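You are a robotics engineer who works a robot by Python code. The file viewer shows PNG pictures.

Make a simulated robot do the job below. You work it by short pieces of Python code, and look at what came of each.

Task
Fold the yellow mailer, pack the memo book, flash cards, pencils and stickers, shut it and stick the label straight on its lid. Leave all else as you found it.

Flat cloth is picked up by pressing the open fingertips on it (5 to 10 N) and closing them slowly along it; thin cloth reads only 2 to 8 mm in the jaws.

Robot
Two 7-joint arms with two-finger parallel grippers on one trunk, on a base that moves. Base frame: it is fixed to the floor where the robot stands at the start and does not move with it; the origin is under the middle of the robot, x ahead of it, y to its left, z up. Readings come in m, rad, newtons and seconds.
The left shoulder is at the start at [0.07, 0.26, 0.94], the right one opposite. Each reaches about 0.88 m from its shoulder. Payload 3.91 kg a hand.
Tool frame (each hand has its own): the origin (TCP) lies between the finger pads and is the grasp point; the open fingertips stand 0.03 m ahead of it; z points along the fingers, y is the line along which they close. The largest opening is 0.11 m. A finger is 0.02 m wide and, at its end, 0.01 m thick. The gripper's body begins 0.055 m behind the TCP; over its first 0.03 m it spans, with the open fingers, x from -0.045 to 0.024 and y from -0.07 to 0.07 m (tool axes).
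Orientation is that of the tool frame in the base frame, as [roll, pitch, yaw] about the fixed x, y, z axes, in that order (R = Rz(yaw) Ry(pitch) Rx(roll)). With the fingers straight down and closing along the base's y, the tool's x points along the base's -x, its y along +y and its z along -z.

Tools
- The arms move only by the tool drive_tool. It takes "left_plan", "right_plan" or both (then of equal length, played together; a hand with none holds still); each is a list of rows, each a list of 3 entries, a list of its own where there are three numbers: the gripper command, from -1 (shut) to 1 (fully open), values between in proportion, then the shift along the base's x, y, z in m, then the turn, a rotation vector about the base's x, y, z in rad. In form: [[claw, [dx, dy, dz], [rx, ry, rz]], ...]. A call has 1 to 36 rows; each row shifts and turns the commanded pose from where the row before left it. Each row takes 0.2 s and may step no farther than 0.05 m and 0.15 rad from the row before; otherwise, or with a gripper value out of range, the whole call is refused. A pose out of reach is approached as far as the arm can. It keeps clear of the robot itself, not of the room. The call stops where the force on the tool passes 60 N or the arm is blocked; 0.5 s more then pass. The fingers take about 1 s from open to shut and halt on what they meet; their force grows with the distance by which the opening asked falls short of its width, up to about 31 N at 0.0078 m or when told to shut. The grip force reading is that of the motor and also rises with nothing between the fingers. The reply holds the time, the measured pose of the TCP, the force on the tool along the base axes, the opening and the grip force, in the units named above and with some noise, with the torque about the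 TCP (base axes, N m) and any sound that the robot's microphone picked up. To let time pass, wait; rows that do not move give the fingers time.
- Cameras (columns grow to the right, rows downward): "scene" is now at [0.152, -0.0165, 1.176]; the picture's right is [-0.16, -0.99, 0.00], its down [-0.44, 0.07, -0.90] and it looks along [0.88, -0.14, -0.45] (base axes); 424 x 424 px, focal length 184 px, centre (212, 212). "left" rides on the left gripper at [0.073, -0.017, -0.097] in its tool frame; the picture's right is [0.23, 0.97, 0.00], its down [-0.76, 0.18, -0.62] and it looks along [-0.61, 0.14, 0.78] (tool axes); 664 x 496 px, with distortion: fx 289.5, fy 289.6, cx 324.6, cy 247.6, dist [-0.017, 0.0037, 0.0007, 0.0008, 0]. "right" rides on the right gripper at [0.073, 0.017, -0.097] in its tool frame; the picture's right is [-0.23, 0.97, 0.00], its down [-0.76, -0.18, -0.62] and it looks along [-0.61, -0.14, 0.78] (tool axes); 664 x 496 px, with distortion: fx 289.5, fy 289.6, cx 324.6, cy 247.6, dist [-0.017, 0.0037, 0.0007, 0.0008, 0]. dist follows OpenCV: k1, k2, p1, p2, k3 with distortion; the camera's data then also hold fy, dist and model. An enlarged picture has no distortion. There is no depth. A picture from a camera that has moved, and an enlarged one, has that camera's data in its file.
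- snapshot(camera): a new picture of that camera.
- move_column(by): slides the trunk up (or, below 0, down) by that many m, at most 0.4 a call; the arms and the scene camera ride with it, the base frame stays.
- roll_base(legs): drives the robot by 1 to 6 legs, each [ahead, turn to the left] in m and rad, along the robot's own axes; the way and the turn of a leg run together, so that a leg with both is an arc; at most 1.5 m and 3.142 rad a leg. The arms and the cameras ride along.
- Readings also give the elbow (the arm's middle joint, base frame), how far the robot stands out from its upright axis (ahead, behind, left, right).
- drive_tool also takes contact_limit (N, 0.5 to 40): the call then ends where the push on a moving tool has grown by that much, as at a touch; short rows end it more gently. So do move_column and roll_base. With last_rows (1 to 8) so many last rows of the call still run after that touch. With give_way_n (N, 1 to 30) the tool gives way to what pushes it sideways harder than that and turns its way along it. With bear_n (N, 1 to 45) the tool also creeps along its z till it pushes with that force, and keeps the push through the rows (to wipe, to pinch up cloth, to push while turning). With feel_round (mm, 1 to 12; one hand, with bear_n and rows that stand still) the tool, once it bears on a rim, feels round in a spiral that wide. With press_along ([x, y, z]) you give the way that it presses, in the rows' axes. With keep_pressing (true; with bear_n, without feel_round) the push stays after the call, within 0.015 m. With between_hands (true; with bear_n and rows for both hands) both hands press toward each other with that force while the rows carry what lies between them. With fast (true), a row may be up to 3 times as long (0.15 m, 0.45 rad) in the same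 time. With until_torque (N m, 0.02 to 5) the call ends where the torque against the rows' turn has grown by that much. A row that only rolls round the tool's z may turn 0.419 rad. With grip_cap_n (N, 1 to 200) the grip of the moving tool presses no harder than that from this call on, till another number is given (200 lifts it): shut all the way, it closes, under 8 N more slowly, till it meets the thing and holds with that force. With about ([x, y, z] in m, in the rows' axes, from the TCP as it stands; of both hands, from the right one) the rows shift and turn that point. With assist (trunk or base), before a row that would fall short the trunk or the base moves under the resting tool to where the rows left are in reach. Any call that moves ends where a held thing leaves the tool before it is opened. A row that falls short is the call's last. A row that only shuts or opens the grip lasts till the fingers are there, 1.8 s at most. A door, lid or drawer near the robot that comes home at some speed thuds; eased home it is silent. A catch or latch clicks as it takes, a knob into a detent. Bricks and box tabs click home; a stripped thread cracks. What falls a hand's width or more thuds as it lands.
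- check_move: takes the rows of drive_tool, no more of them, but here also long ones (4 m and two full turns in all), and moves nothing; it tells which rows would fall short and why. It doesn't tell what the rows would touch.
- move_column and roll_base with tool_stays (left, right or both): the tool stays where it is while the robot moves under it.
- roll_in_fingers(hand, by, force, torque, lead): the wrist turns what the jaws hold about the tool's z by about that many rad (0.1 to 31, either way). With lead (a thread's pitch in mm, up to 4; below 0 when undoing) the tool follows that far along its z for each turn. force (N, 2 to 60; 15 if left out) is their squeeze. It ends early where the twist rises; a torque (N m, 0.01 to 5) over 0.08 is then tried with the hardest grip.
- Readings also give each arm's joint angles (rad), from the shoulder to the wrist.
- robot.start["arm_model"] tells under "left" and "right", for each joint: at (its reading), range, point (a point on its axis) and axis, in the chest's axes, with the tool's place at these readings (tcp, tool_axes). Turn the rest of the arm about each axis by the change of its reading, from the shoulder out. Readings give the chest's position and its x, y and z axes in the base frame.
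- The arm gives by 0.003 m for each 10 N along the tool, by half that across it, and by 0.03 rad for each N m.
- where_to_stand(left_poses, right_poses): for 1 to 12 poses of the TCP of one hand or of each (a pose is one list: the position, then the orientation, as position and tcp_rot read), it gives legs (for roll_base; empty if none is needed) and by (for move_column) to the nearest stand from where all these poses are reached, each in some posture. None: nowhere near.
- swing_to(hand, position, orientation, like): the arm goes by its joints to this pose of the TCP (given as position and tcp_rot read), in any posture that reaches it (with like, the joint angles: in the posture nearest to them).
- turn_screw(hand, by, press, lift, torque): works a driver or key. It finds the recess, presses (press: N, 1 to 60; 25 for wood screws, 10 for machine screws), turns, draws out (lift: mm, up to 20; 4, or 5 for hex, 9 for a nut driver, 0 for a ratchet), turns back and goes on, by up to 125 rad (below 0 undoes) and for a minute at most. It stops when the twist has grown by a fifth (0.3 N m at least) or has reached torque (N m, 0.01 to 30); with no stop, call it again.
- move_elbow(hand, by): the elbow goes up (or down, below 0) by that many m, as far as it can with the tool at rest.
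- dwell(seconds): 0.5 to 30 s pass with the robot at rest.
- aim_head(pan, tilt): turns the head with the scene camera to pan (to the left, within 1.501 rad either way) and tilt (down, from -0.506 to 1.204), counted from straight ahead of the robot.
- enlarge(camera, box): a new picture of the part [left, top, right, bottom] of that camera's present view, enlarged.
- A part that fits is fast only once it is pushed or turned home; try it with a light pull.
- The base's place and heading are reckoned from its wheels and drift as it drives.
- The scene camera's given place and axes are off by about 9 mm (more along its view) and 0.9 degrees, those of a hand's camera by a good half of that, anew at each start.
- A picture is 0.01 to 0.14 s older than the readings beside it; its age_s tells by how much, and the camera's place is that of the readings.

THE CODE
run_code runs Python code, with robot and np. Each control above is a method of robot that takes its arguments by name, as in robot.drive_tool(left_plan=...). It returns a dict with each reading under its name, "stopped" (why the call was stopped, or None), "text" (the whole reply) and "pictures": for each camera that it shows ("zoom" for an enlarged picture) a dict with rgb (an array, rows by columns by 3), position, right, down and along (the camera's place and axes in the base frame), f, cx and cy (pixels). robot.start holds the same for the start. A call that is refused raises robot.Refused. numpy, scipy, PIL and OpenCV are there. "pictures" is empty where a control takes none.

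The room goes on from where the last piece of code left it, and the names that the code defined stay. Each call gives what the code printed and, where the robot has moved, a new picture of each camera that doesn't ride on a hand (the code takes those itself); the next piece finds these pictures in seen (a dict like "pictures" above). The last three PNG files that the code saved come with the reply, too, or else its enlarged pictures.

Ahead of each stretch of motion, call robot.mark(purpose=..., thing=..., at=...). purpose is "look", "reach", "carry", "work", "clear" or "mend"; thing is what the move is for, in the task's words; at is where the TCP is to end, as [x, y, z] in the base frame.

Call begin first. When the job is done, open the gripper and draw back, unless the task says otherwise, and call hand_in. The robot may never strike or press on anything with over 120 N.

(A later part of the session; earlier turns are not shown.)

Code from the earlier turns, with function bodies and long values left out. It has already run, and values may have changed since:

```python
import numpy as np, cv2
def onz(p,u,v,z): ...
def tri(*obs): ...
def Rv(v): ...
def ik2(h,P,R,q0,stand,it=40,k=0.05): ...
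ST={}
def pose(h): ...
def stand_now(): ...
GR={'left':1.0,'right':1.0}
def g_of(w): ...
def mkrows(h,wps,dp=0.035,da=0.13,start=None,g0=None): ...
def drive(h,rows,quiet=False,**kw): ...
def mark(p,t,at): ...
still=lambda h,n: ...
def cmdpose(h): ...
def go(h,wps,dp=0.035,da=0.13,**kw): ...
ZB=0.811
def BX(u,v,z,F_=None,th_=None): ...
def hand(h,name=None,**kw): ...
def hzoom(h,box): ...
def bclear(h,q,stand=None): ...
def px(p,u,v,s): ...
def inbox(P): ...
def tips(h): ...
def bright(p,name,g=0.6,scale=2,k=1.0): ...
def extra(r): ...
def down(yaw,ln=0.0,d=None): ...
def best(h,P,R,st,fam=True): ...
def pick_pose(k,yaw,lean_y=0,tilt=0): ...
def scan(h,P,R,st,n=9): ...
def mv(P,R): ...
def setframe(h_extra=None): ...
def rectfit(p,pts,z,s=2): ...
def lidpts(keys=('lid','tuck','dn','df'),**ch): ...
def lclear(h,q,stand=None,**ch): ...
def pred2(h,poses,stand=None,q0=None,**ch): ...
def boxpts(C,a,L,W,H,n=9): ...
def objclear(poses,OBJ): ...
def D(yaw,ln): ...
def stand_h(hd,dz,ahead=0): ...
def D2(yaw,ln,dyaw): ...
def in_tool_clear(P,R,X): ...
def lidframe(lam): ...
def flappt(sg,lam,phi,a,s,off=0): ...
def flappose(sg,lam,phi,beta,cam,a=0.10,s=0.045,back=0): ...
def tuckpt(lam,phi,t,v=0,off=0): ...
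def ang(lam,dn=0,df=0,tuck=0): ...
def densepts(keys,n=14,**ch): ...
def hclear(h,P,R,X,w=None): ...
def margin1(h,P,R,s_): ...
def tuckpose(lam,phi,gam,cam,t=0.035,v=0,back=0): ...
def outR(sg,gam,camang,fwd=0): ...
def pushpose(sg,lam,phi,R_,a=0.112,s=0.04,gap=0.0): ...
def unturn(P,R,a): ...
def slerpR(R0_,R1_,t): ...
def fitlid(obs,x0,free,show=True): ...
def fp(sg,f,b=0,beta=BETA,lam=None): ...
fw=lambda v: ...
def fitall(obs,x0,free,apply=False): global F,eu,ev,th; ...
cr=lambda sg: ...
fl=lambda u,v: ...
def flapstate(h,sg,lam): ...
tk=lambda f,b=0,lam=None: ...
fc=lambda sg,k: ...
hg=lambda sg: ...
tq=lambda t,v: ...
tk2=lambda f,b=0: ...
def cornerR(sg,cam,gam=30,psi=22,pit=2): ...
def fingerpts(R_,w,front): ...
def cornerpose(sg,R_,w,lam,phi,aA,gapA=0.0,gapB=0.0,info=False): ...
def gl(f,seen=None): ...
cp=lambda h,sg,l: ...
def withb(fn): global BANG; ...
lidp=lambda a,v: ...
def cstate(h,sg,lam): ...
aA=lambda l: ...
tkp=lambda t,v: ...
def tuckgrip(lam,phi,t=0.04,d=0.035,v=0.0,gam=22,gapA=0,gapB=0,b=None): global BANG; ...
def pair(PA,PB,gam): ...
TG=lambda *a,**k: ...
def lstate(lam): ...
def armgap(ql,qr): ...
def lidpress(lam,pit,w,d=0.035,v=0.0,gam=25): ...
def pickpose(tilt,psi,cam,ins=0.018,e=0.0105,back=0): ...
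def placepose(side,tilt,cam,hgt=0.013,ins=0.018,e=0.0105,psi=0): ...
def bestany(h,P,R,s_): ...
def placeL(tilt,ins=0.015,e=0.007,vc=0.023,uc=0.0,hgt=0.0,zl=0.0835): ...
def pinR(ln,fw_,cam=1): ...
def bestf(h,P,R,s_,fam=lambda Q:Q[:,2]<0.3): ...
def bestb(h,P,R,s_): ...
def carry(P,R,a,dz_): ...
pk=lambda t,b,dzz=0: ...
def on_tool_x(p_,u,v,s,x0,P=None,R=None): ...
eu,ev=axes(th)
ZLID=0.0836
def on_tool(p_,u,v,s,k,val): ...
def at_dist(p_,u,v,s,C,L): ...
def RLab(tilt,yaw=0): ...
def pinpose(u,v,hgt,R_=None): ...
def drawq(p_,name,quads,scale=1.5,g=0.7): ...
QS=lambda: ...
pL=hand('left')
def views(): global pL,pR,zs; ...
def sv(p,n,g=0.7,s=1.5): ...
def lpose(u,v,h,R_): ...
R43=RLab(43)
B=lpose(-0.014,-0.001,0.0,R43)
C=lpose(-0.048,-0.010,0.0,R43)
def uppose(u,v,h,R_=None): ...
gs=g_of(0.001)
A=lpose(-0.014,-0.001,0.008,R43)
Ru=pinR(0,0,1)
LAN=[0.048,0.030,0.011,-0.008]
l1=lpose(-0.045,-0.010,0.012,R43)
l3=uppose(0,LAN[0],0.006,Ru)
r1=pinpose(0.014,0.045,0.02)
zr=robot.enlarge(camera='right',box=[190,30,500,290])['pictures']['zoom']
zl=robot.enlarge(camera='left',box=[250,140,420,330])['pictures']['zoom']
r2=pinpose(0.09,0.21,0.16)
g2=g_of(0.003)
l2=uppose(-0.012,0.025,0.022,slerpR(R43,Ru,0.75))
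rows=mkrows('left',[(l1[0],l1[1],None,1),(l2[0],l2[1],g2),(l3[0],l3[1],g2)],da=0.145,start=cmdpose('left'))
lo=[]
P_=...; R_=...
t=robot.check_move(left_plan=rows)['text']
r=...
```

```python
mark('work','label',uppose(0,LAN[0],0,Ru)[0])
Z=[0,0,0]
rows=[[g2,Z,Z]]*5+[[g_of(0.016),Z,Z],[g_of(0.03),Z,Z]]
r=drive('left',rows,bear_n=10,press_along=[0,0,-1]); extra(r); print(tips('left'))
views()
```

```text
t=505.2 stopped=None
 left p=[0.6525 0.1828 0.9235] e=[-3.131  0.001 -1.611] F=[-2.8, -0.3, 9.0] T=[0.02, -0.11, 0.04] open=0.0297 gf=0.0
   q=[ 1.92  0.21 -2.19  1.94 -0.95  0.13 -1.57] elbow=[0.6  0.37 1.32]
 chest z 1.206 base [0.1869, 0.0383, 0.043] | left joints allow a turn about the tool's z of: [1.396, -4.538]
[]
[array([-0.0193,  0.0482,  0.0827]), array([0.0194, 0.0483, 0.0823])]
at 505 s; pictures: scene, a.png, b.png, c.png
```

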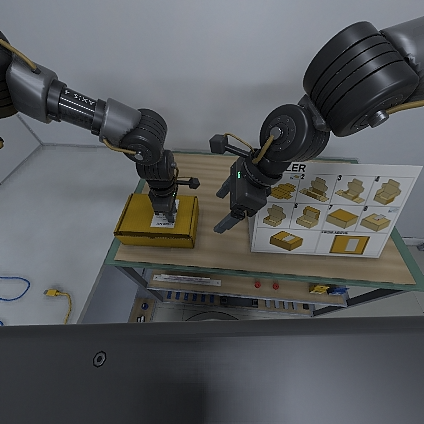

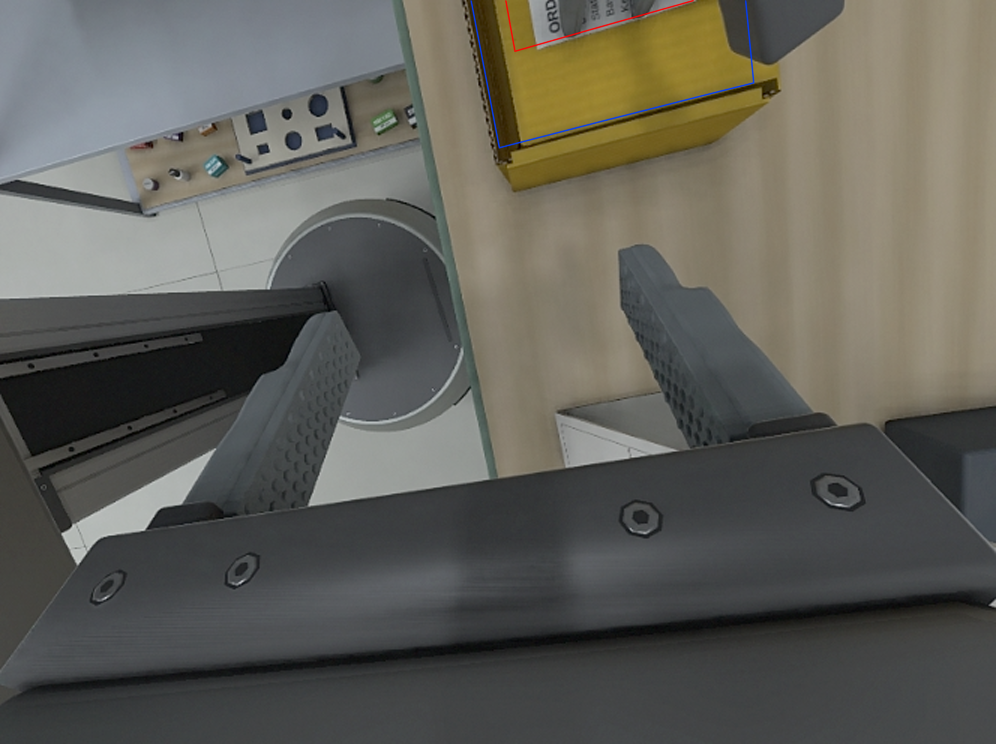

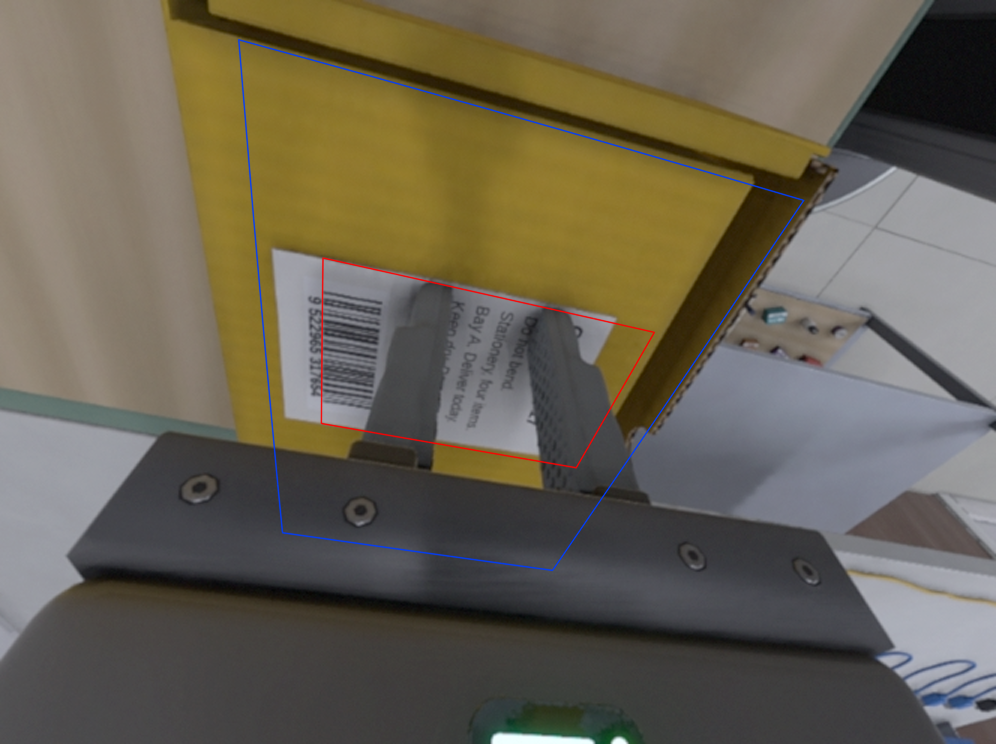

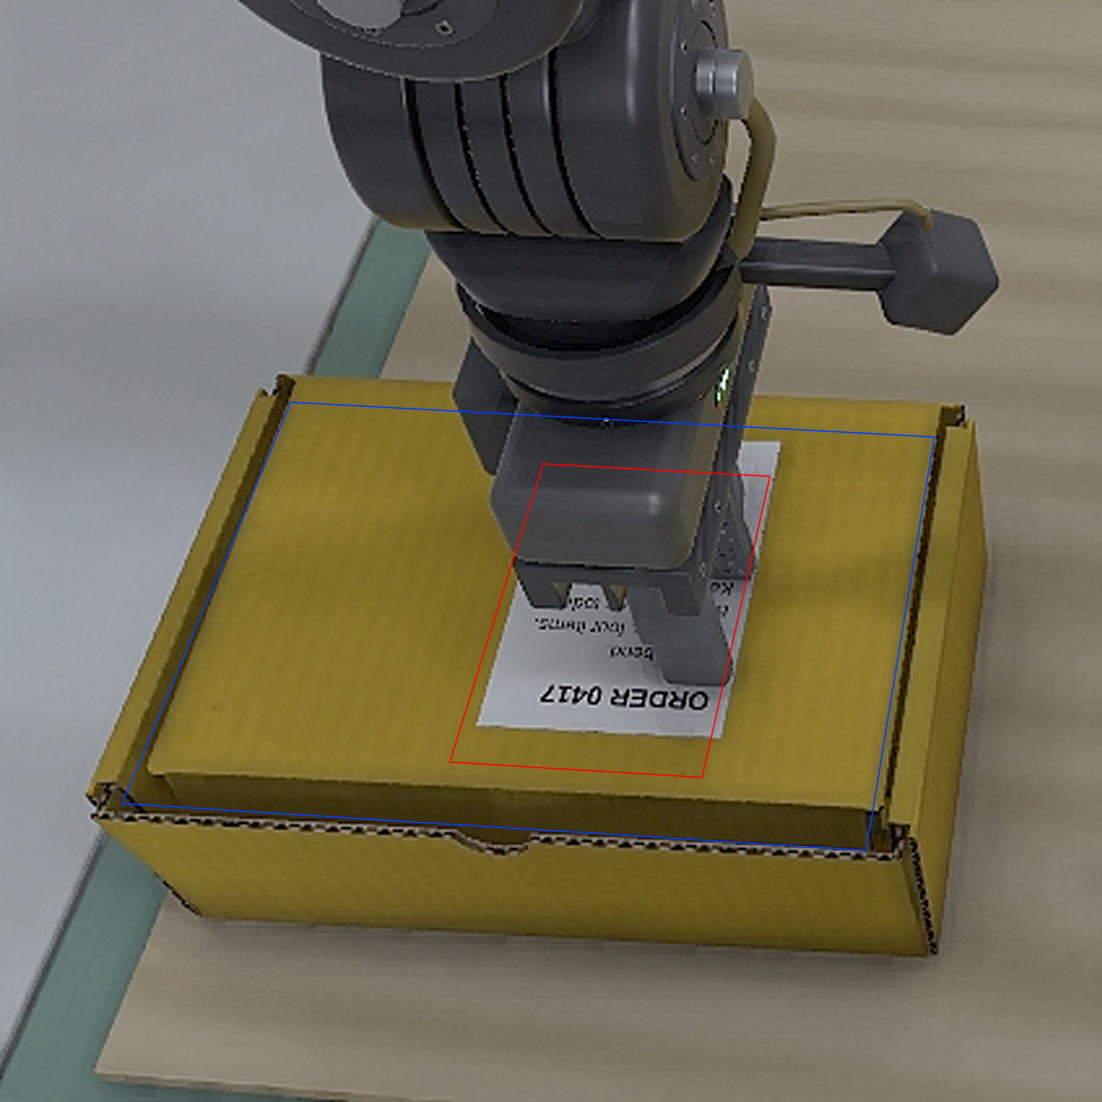

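```python
P_,R_=pose('left')
mark('mend','yellow mailer lid',P_+0.009*eu)
rows=[[GR['left'],list(map(float,0.003*eu)),Z]]*3+still('left',1)
r=drive('left',rows,bear_n=9,press_along=[0,0,-1]); extra(r); print(tips('left'))
views()
```

```text
t=506.2 stopped=None
 left p=[0.6453 0.1822 0.9229] e=[-3.124  0.001 -1.614] F=[4.0, 1.2, 8.9] T=[0.04, -0.3, 0.02] open=0.0304 gf=1.5
   q=[ 1.92  0.22 -2.19  1.97 -0.95  0.11 -1.55] elbow=[0.6  0.37 1.31]
 chest z 1.206 base [0.187, 0.0383, 0.043] | left joints allow a turn about the tool's z of: [1.396, -4.538]
[]
[array([-0.0127,  0.0491,  0.0823]), array([0.0267, 0.0492, 0.0816])]
at 506 s; pictures: scene, a.png, b.png, c.png
```

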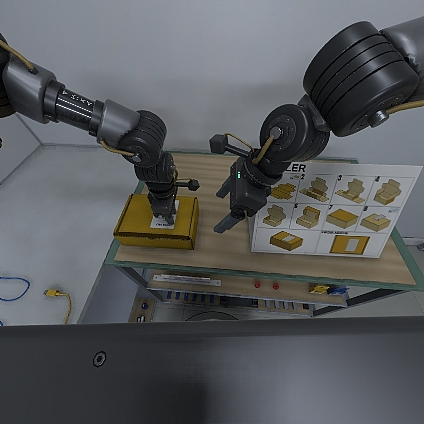

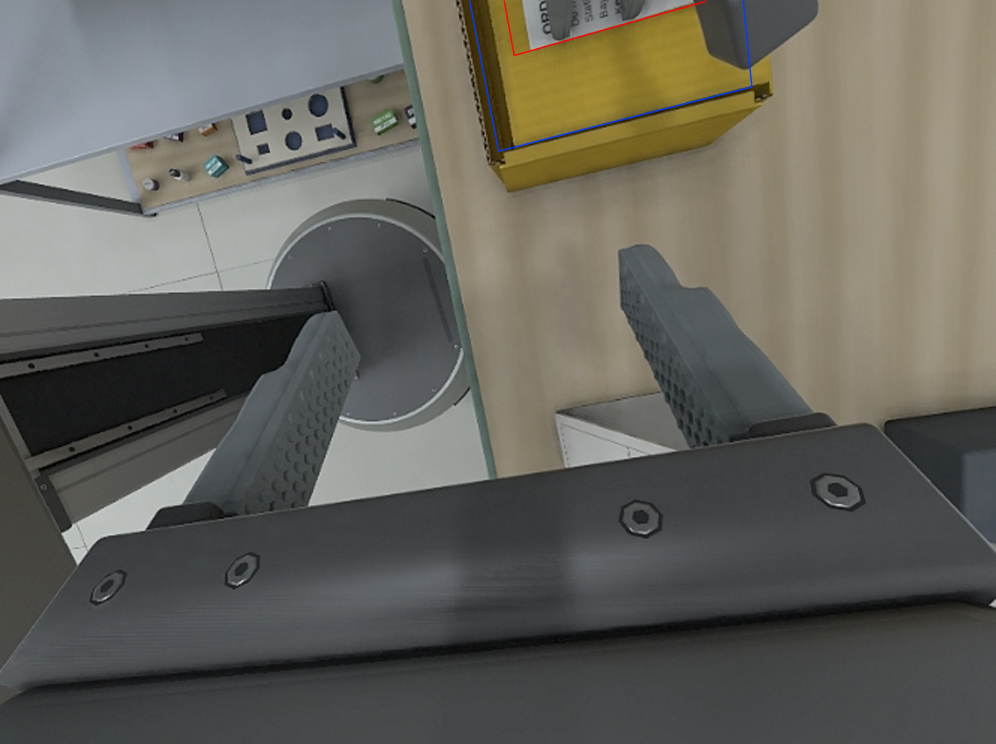

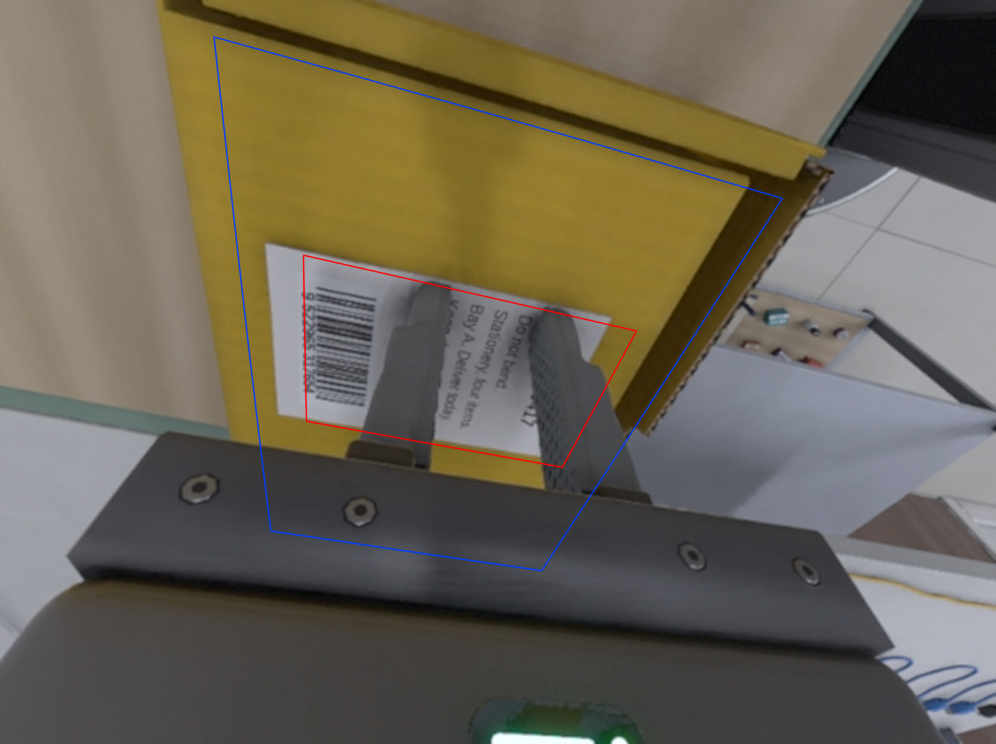

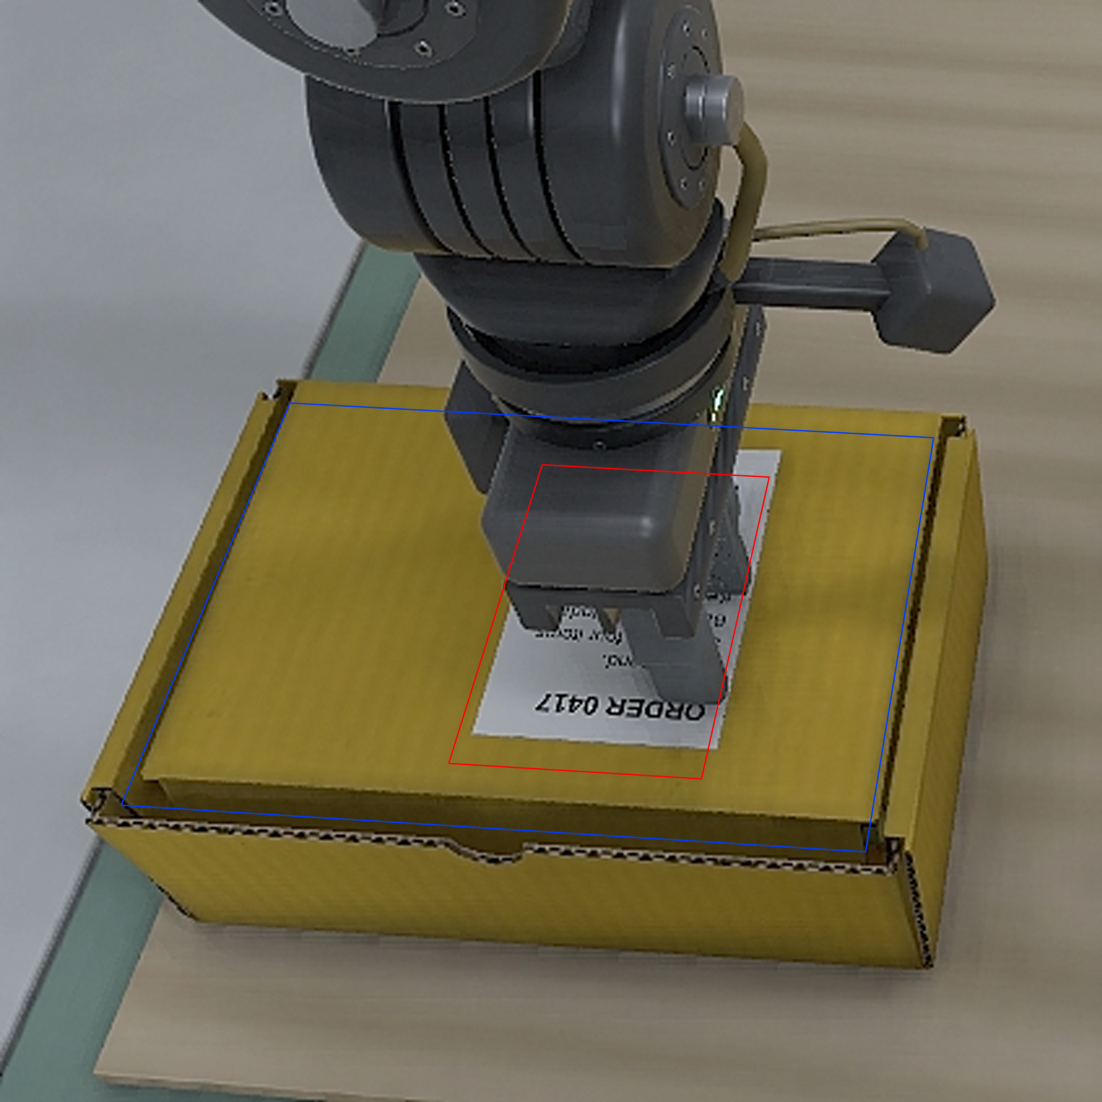

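```python
zl=hzoom('left',[80,0,600,200]); zr=hzoom('right',[290,0,540,150]); zs2=robot.enlarge(camera='scene',box=[175,190,210,255])['pictures']['zoom']
for p,n in ((zl,'a.png'),(zr,'b.png'),(zs2,'c.png')): bright(p,n,g=0.75,scale=2); print(p['rgb'].shape)
```

```text
(498, 664, 3)
(498, 664, 3)
(424, 424, 3)
at 506 s; pictures: a.png, b.png, c.png
```

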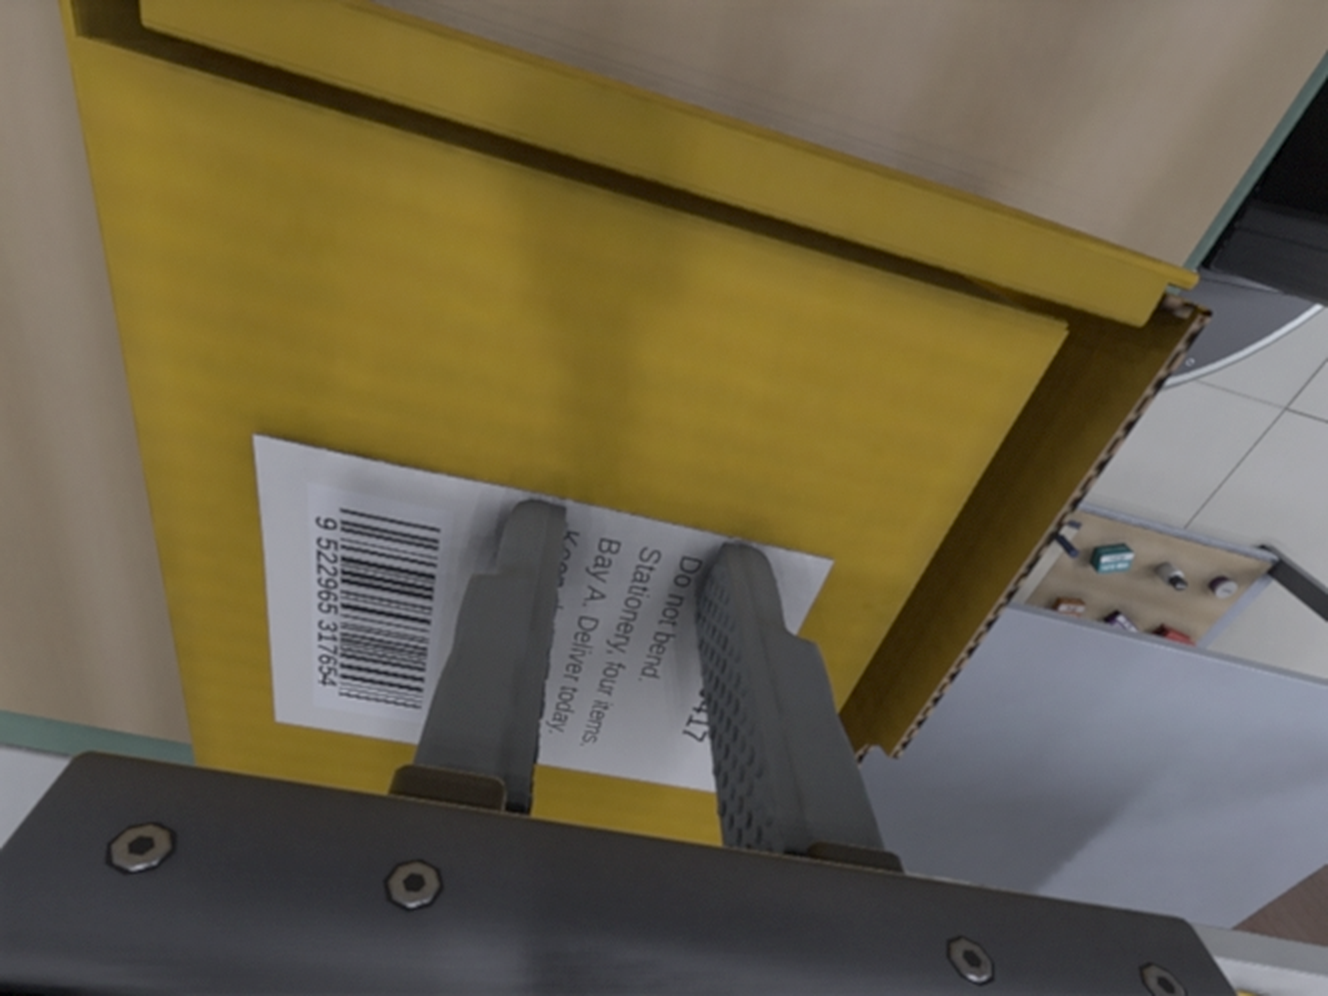

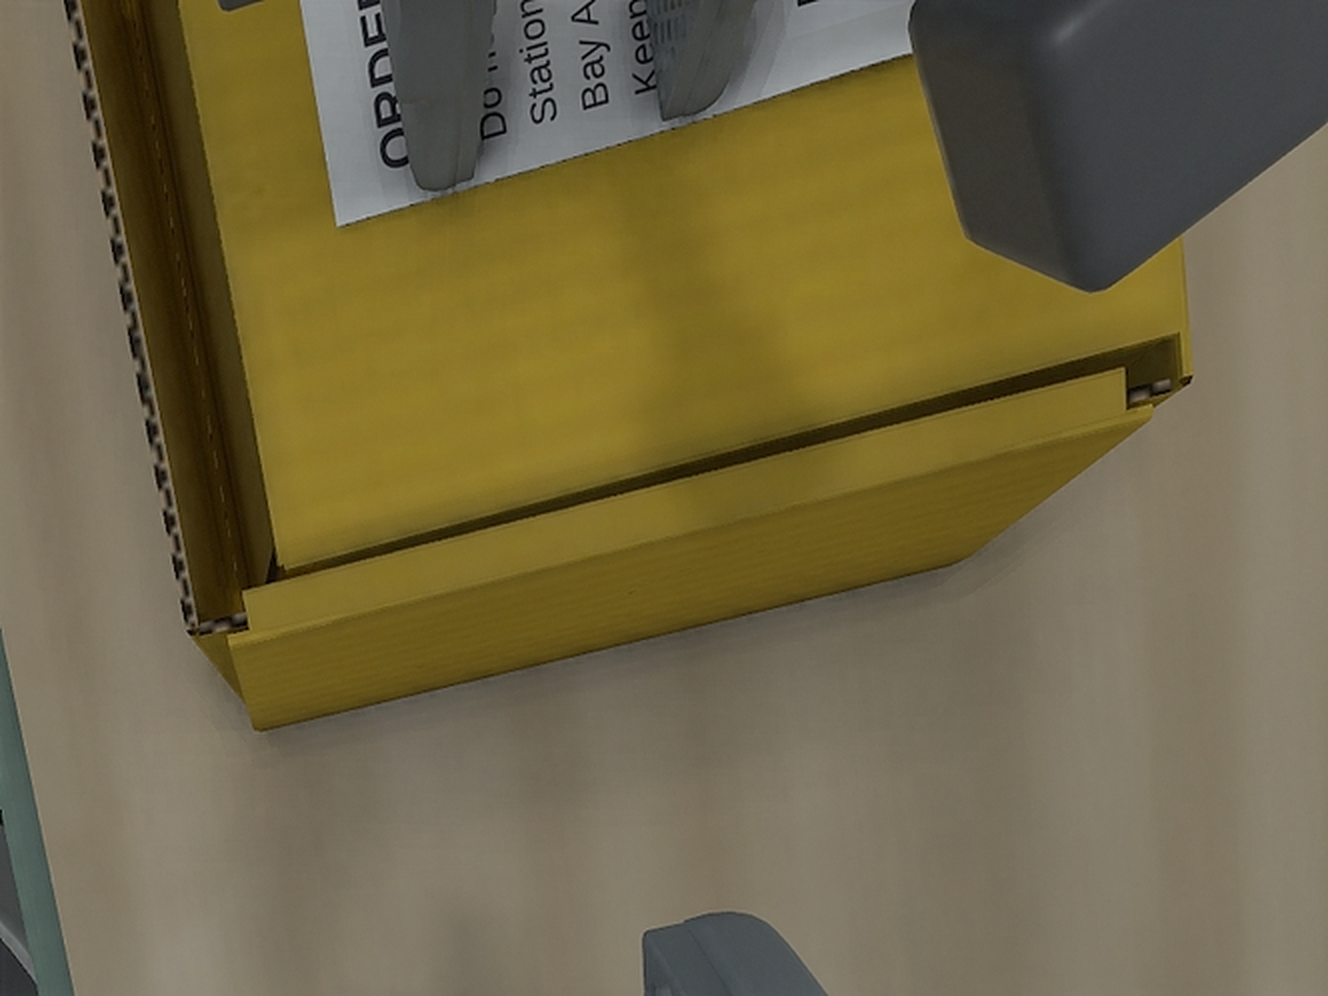

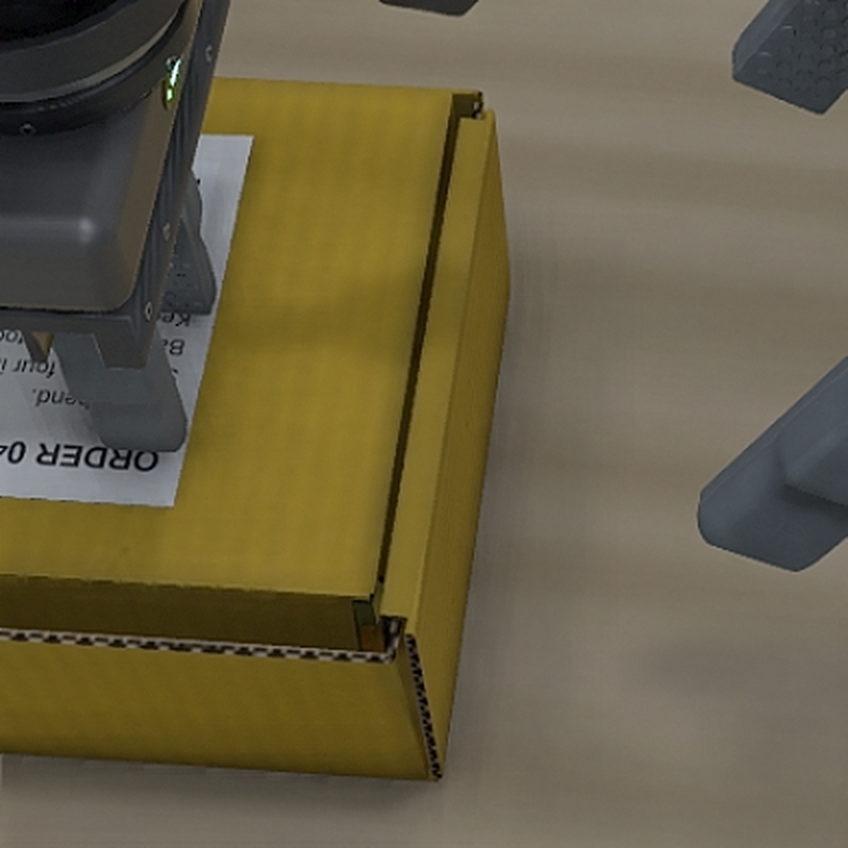

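```python
pts={'bridge front inner':[(zl,1146,325),(zr,243,592),(zs2,382,616)],
     'bridge back inner':[(zl,142,26),(zr,1125,369),(zs2,460,119)],
     'outer front top':[(zl,1197,276),(zr,231,643),(zs2,414,634)],
     'lid front right':[(zl,1068,326),(zr,283,568),(zs2,371,597)],
     'front wall top right':[(zl,1211,316),(zr,190,632),(zs2,392,660)],
     'label front right':[(zl,832,561),(zr,338,226),(zs2,173,506)]}
for k,o in pts.items():
    ob=[px(p,u,v,2) for p,u,v in o]; X,e=tri(*ob); print(k,inbox(X).round(4),np.round(e,4),[inbox(onz(*x,ZB+ZLID))[:2].round(4) for x in ob])
for k,(u,v) in {'label far right':(253,435),'label far left':(275,721)}.items(): print(k,inbox(onz(*px(zl,u,v,2),ZB+ZLID)).round(4))
ql=np.array(ST['left_joint angles'])
def low_corner(R_,w=0.0):
    c=[np.array([a,b,0.029]) for a in(-.008,.008) for b in(-(w/2+.008),w/2+.008)]; return min(c,key=lambda p:(R_@p)[2])
for ln,fw in ((28,0),(40,0),(50,0),(30,30),(30,-30),(40,25),(40,-25)):
    R_=pinR(ln,fw,-1); c=low_corner(R_); P_=BX(0.05,0.119,ZLID)-R_@c
    print(ln,fw,R_[:,2].round(2),c); q=pred2('right',[(P_+[0,0,0.02],R_),(P_,R_)]); print(armgap(ql,q))
```

```text
bridge front inner [0.0745 0.1152 0.0884] [0.0007 0.0015 0.0009] [array([0.0778, 0.1154]), array([0.0742, 0.1123]), array([0.0726, 0.1152])]
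bridge back inner [-0.0776  0.1149  0.0852] [0.0012 0.0013 0.001 ] [array([-0.0793,  0.1157]), array([-0.0787,  0.1131]), array([-0.0777,  0.115 ])]
outer front top [0.0782 0.123  0.0874] [0.0008 0.0017 0.0009] [array([0.0807, 0.1238]), array([0.0781, 0.1204]), array([0.0768, 0.1232])]
lid front right [0.0665 0.1111 0.082 ] [0.0009 0.0015 0.0006] [array([0.0655, 0.1122]), array([0.0663, 0.11  ]), array([0.0679, 0.1119])]
front wall top right [0.085  0.1188 0.0867] [0.0006 0.0013 0.0007] [array([0.0871, 0.1192]), array([0.0851, 0.1167]), array([0.0838, 0.1191])]
label front right [0.0463 0.0598 0.0836] [0.0005 0.0015 0.001 ] [array([0.0461, 0.0604]), array([0.0462, 0.0581]), array([0.0467, 0.0608])]
label far right [-0.0686  0.0589  0.0836]
label far left [-0.0686 -0.0168  0.0836]
28 0 [ 0.02  0.47 -0.88] [-0.008 -0.008  0.029]
1 [ 1.71  0.17 -1.86  1.99 -0.8  -0.13 -1.28] elbow [ 0.64 -0.24  1.25] board (0.081, 13) lid (0.103, 21)
2 [ 1.67  0.17 -1.88  1.98 -0.79 -0.17 -1.31] elbow [ 0.64 -0.24  1.23] board (0.067, 11) lid (0.085, 21)
least: board (0.067, 11) lid (0.085, 21) err 0.000
(-0.009, (np.int64(23), np.int64(21)))
40 0 [ 0.03  0.64 -0.77] [-0.008 -0.008  0.029]
1 [ 1.58  0.33 -1.82  2.06 -0.65 -0.24 -1.46] elbow [ 0.64 -0.3   1.2 ] board (0.041, 15) lid (0.102, 21)
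2 [ 1.53  0.33 -1.84  2.04 -0.63 -0.26 -1.51] elbow [ 0.64 -0.29  1.18] board (0.025, 15) lid (0.086, 21)
least: board (0.025, 15) lid (0.086, 21) err 0.000
(-0.006, (np.int64(23), np.int64(23)))
50 0 [ 0.03  0.77 -0.64] [-0.008 -0.008  0.029]
1 [ 1.45  0.44 -1.78  2.09 -0.49 -0.26 -1.65] elbow [ 0.62 -0.34  1.16] board (0.012, 15) lid (0.101, 21)
2 [ 1.4   0.44 -1.8   2.06 -0.47 -0.27 -1.71] elbow [ 0.62 -0.34  1.14] board (0.001, 15) lid (0.087, 21)
least: board (0.001, 15) lid (0.087, 21) err 0.000
(0.004, (np.int64(23), np.int64(23)))
30 30 [ 0.45  0.48 -0.75] [-0.008 -0.008  0.029]
1 [ 1.76 -0.03 -1.98  2.25 -1.02 -0.82 -1.03] elbow [ 0.64 -0.16  1.26] board (0.099, 11) lid (0.089, 19)
2 [ 1.7  -0.03 -2.    2.22 -0.99 -0.86 -1.09] elbow [ 0.64 -0.16  1.24] board (0.077, 11) lid (0.075, 19)
least: board (0.077, 11) lid (0.075, 19) err 0.000
(0.019, (np.int64(23), np.int64(21)))
30 -30 [-0.41  0.52 -0.75] [-0.008  0.008  0.029]
1 [ 1.61  0.23 -1.84  1.72 -0.72  0.45 -1.29] elbow [ 0.64 -0.26  1.21] board (0.034, 13) lid (0.075, 21)
2 [ 1.57  0.22 -1.86  1.69 -0.71  0.43 -1.32] elbow [ 0.64 -0.26  1.2 ] board (0.022, 10) lid (0.059, 21)
least: board (0.022, 10) lid (0.059, 21) err 0.000
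(-0.014, (np.int64(23), np.int64(23)))
40 25 [ 0.35  0.63 -0.69] [-0.008 -0.008  0.029]
1 [ 1.55  0.24 -1.85  2.25 -0.74 -0.8  -1.54] elbow [ 0.64 -0.26  1.19] board (0.033, 11) lid (0.092, 19)
2 [ 1.49  0.26 -1.86  2.23 -0.69 -0.83 -1.64] elbow [ 0.64 -0.27  1.17] board (0.017, 11) lid (0.079, 19)
least: board (0.017, 11) lid (0.079, 19) err 0.000
(0.022, (np.int64(23), np.int64(21)))
40 -25 [-0.3   0.66 -0.69] [-0.008  0.008  0.029]
1 [ 1.54  0.34 -1.8   1.86 -0.61  0.24 -1.33] elbow [ 0.64 -0.3   1.19] board (0.005, 15) lid (0.083, 21)
2 [ 1.5   0.34 -1.82  1.84 -0.6   0.22 -1.37] elbow [ 0.63 -0.3   1.17] board (-0.014, 15) lid (0.068, 21)
least: board (-0.014, 15) lid (0.068, 21) err 0.000
(-0.028, (np.int64(23), np.int64(23)))
at 506 s; pictures: none, as the robot has not moved
```

```python
PLn,RLn=pose('left')
import io,contextlib
with contextlib.redirect_stdout(io.StringIO()): ql2=pred2('left',[(PLn+0.011*eu,RLn)])
ZW=0.087
for ln,fw,u in ((25,35,0.06),(20,40,0.06),(25,42,0.06),(30,40,0.06),(15,45,0.06),(22,48,0.06)):
    R_=pinR(ln,fw,-1); c=low_corner(R_); P_=BX(u,0.1185,ZW)-R_@c
    print(ln,fw,R_[:,2].round(2),c); q=pred2('right',[(P_+[0,0,0.02],R_),(P_,R_)]); print(armgap(ql,q),armgap(ql2,q))
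    print('  ',robot.check_move(right_plan=mkrows('right',[(P_+[0,0,0.02],R_),(P_,R_)]))['text'][:200])
```

```text
25 35 [ 0.54  0.4  -0.74] [-0.008 -0.008  0.029]
1 [ 1.89 -0.27 -2.06  2.27 -1.19 -0.81 -0.64] elbow [ 0.6  -0.07  1.3 ] board (0.148, 11) lid (0.094, 19)
2 [ 1.83 -0.28 -2.1   2.24 -1.18 -0.85 -0.66] elbow [ 0.61 -0.07  1.28] board (0.127, 11) lid (0.081, 19)
least: board (0.114, 21) lid (0.081, 19) err 0.000
(0.034, (np.int64(23), np.int64(21))) (0.025, (np.int64(23), np.int64(21)))
   every row is in reach
20 40 [ 0.62  0.32 -0.72] [-0.008 -0.008  0.029]
1 [ 1.85 -0.38 -2.03  2.24 -1.45 -0.75 -0.45] elbow [ 0.59 -0.04  1.29] board (0.142, 11) lid (0.091, 19)
2 [ 1.79 -0.38 -2.07  2.21 -1.45 -0.8  -0.47] elbow [ 0.59 -0.04  1.27] board (0.121, 11) lid (0.078, 19)
least: board (0.114, 21) lid (0.078, 19) err 0.005
(0.036, (np.int64(21), np.int64(23))) (0.027, (np.int64(21), np.int64(23)))
   every row is in reach
25 42 [ 0.62  0.4  -0.67] [-0.008 -0.008  0.029]
1 [ 1.84 -0.38 -2.09  2.29 -1.44 -0.89 -0.41] elbow [ 0.59 -0.04  1.28] board (0.137, 11) lid (0.09, 19)
2 [ 1.78 -0.38 -2.13  2.25 -1.44 -0.94 -0.43] elbow [ 0.6  -0.04  1.26] board (0.116, 11) lid (0.078, 19)
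least: board (0.114, 21) lid (0.078, 19) err 0.005
(0.043, (np.int64(23), np.int64(21))) (0.033, (np.int64(23), np.int64(21)))
   every row is in reach
30 40 [ 0.58  0.48 -0.66] [-0.008 -0.008  0.029]
1 [ 1.88 -0.33 -2.15  2.32 -1.24 -0.99 -0.53] elbow [ 0.6  -0.06  1.3 ] board (0.145, 11) lid (0.092, 19)
2 [ 1.82 -0.34 -2.19  2.28 -1.24 -1.04 -0.55] elbow [ 0.6  -0.05  1.27] board (0.123, 11) lid (0.081, 20)
least: board (0.114, 21) lid (0.081, 20) err 0.000
(0.045, (np.int64(23), np.int64(21))) (0.036, (np.int64(23), np.int64(21)))
   every row is in reach
15 45 [ 0.69  0.23 -0.68] [-0.008 -0.008  0.029]
1 [ 1.86 -0.38 -2.03  2.19 -1.45 -0.7  -0.5 ] elbow [ 0.59 -0.04  1.29] board (0.145, 11) lid (0.083, 19)
2 [ 1.8  -0.38 -2.07  2.15 -1.45 -0.75 -0.53] elbow [ 0.59 -0.04  1.27] board (0.123, 11) lid (0.067, 19)
least: board (0.114, 21) lid (0.067, 19) err 0.029
(0.021, (np.int64(21), np.int64(23))) (0.012, (np.int64(21), np.int64(23)))
   right hand would fall short: row 6, 7 (row 6: the arm would meet the robot's body; short by 0.009 m and 0.052 rad; another posture of the arm reaches the last pose; with assist the robot looks for a p
22 48 [ 0.7   0.34 -0.62] [-0.008 -0.008  0.029]
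1 [ 1.85 -0.38 -2.1   2.24 -1.45 -0.88 -0.46] elbow [ 0.59 -0.04  1.28] board (0.138, 11) lid (0.079, 19)
2 [ 1.78 -0.38 -2.14  2.2  -1.45 -0.93 -0.49] elbow [ 0.6  -0.04  1.26] board (0.115, 11) lid (0.065, 19)
least: board (0.114, 21) lid (0.065, 19) err 0.029
(0.032, (np.int64(23), np.int64(21))) (0.022, (np.int64(23), np.int64(21)))
   right hand would fall short: row 7 (row 7: joint 2, 5 at its end (1 is at the shoulder); short by 0.023 m and 0.122 rad; another posture of the arm reaches the last pose; with assist the robot looks f
at 506 s; pictures: scene
```

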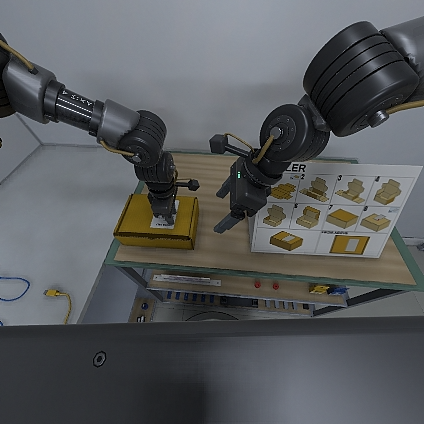

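```python
Rb=pinR(28,37,-1); cb=low_corner(Rb); Pb=BX(0.058,0.1188,ZW)-Rb@cb
w1=(Pb+[0,0,0.04]+0.02*ev+0.015*eu,Rb,g_of(0.003)); w2=(Pb+[0,0,0.007],Rb,g_of(0.003),2)
rows=mkrows('right',[w1,w2],dp=0.035)
# gap between the arms along the way
P_,R_=pose('right'); q=np.array(ST['right_joint angles']); gaps=[]
for w in rows:
    P_=P_+w[1]; R_=Rv(np.array(w[2]))@R_; q,ep,er,_=ik2('right',P_,R_,q,stand_now(),it=30,k=0.01); gaps.append((armgap(ql,q)[0],bclear('right',q,stand_now())[0]))
print(gaps); t=robot.check_move(right_plan=rows)['text']; print(t)
if 'every row' in t and min(g[0] for g in gaps)>0.025:
    mark('mend','yellow mailer',Pb)
    r=drive('right',rows); extra(r)
    r=drive('right',[[GR['right'],[0,0,-0.002],Z]]*7,contact_limit=5); extra(r)
    P_,R_=pose('right'); print(inbox(P_+R_@cb).round(4))
pR=hand('right'); bright(pR,'a.png',g=0.75,scale=1.5); zl=hzoom('left',[200,0,660,260]); bright(zl,'b.png',g=0.75,scale=1.6)
zs=robot.enlarge(camera='scene',box=[105,165,230,265])['pictures']['zoom']; drawq(zs,'c.png',QS(),scale=2.6)
```

```text
[(0.061, 0.117), (0.056, 0.123), (0.056, 0.129), (0.063, 0.136), (0.066, 0.143), (0.061, 0.148), (0.047, 0.146), (0.036, 0.125)]
every row is in reach
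t=508.3 stopped=None
 right p=[0.5791 0.1104 0.9325] e=[ 2.436 -0.382  1.84 ] F=[-0.1, -0.1, 0.5] T=[-0.01, 0.04, 0.0] open=0.0031 gf=0.1
   q=[ 1.84 -0.28 -2.11  2.28 -1.19 -0.93 -0.65] elbow=[ 0.61 -0.07  1.28]
 chest z 1.205 base [0.1869, 0.0383, 0.043] | right joints allow a turn about the tool's z of: [3.665, -2.269]
[]
t=510.0 stopped=stopped in row 6 (right hand): the force on the tool changed by as much as was asked; the commanded pose now lies on the row's line, as far along as the tool got
 right p=[0.5809 0.1094 0.9262] e=[ 2.435 -0.384  1.84 ] F=[-0.3, -0.1, 2.0] T=[0.02, -0.05, 0.0] open=0.0030 gf=0.1
   q=[ 1.82 -0.27 -2.13  2.27 -1.19 -0.95 -0.66] elbow=[ 0.61 -0.08  1.28]
 chest z 1.205 base [0.1869, 0.0383, 0.043] | right joints allow a turn about the tool's z of: [3.665, -2.269] | stopped in row 6 (right hand): the force on the tool changed by as much as was asked; the commanded pose now lies on the row's line, as far along as the tool got
[]
[0.0575 0.1181 0.0869]
at 510 s; pictures: scene, a.png, b.png, c.png
```

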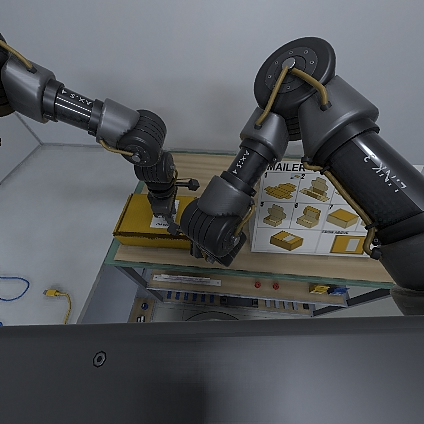

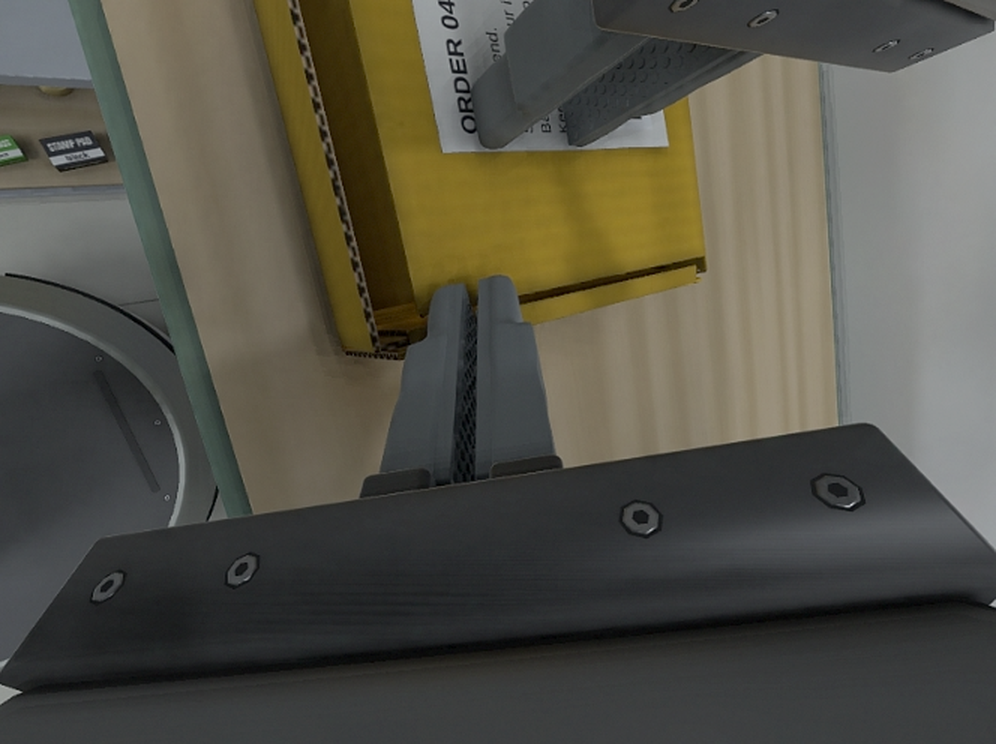

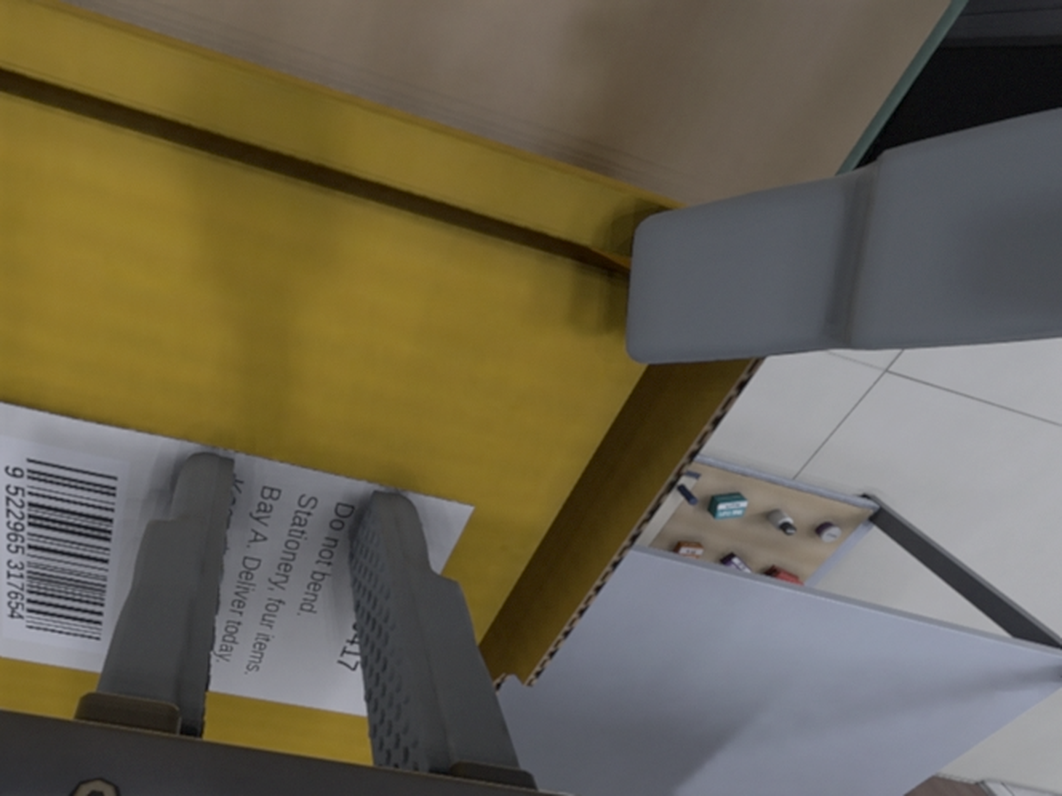

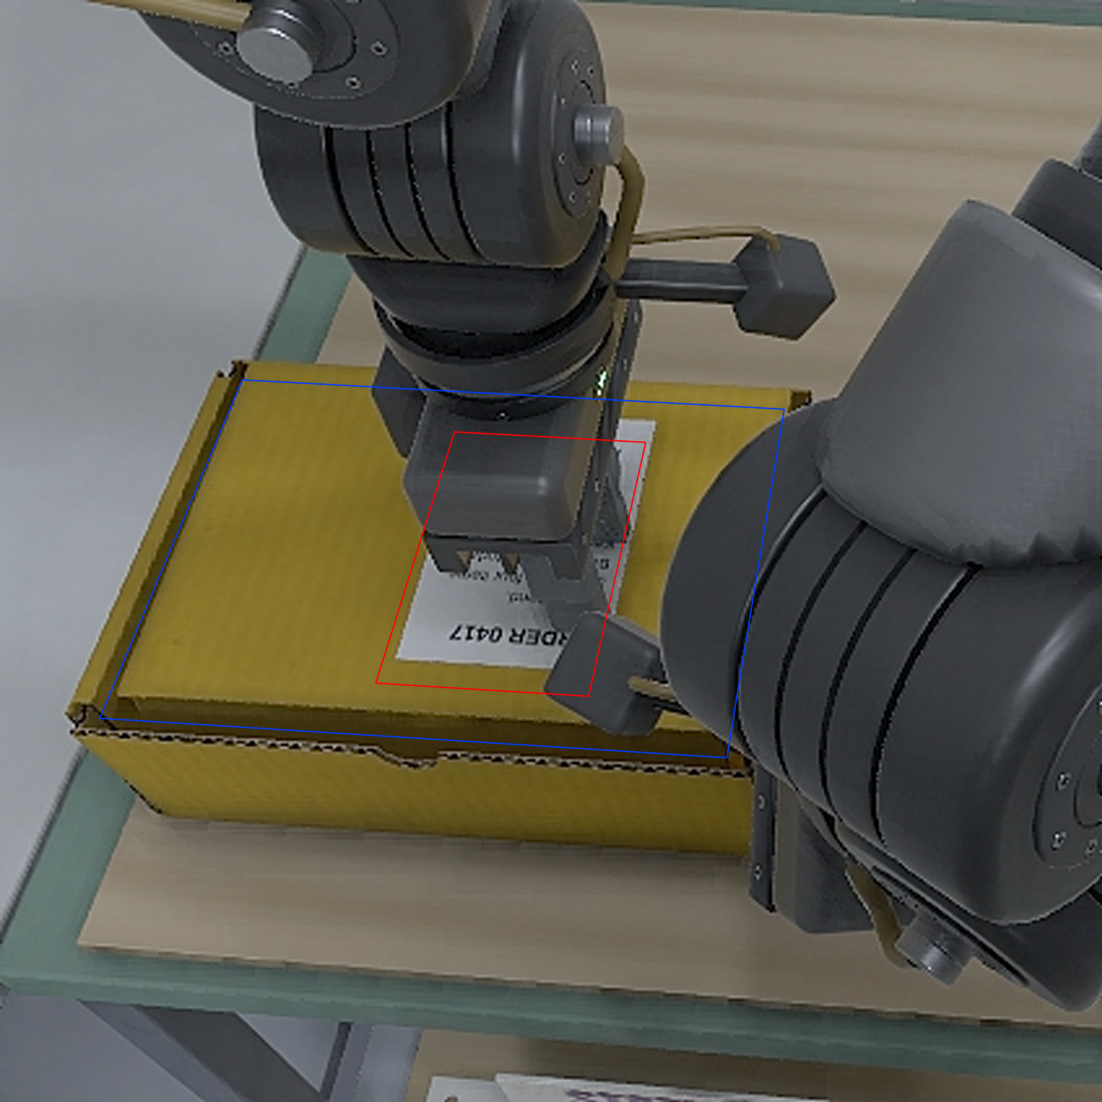

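```python
def v3():
    global pR,pL,zs
    pR=hand('right'); drawq(pR,'a.png',QS()); pL=hand('left'); drawq(pL,'b.png',QS())
    zs=robot.enlarge(camera='scene',box=[105,165,210,255])['pictures']['zoom']; drawq(zs,'c.png',QS(),scale=2.6)
r=drive('right',still('right',4),bear_n=14,press_along=[0,0,-1],keep_pressing=True); extra(r)
P_,R_=pose('right'); print(inbox(P_+R_@cb).round(4), ST['left_ft_force'])
if not r['stopped'] and inbox(P_+R_@cb)[2]>0.083:
    P_,R_=pose('left'); mark('mend','yellow mailer lid',P_+0.011*eu)
    rows=[[GR['left'],list(map(float,0.003*eu)),Z]]*4+still('left',1)
    r=drive('left',rows,bear_n=8,press_along=[0,0,-1]); extra(r); print(tips('left'),ST['right_ft_force'])
v3()
```

```text
t=510.9 stopped=None
 right p=[0.5803 0.1083 0.9241] e=[ 2.432 -0.386  1.841] F=[0.6, 0.2, 10.6] T=[0.06, -0.11, -0.01] open=0.0022 gf=0.0
   q=[ 1.81 -0.28 -2.13  2.27 -1.19 -0.96 -0.66] elbow=[ 0.61 -0.07  1.27]
 chest z 1.205 base [0.1869, 0.0383, 0.043] | right joints allow a turn about the tool's z of: [3.665, -2.269]
['right_still pressing with: 14']
[0.058  0.1192 0.0849] [0.1, -0.1, -0.2]
t=512.1 stopped=None
 left p=[0.6353 0.1825 0.9221] e=[-3.112  0.001 -1.612] F=[4.7, 2.3, 9.7] T=[-0.03, -0.17, -0.05] open=0.0302 gf=1.5
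   q=[ 1.93  0.22 -2.18  2.02 -0.96  0.07 -1.51] elbow=[0.6  0.38 1.32]
 chest z 1.204 base [0.187, 0.0383, 0.043] | left joints allow a turn about the tool's z of: [1.571, -4.538]
['right_still pressing with: 14']
[array([-0.0029,  0.0492,  0.0817]), array([0.0363, 0.0493, 0.0805])] [0.6, 0.4, 12.9]
at 512 s; pictures: scene, a.png, b.png, c.png
```

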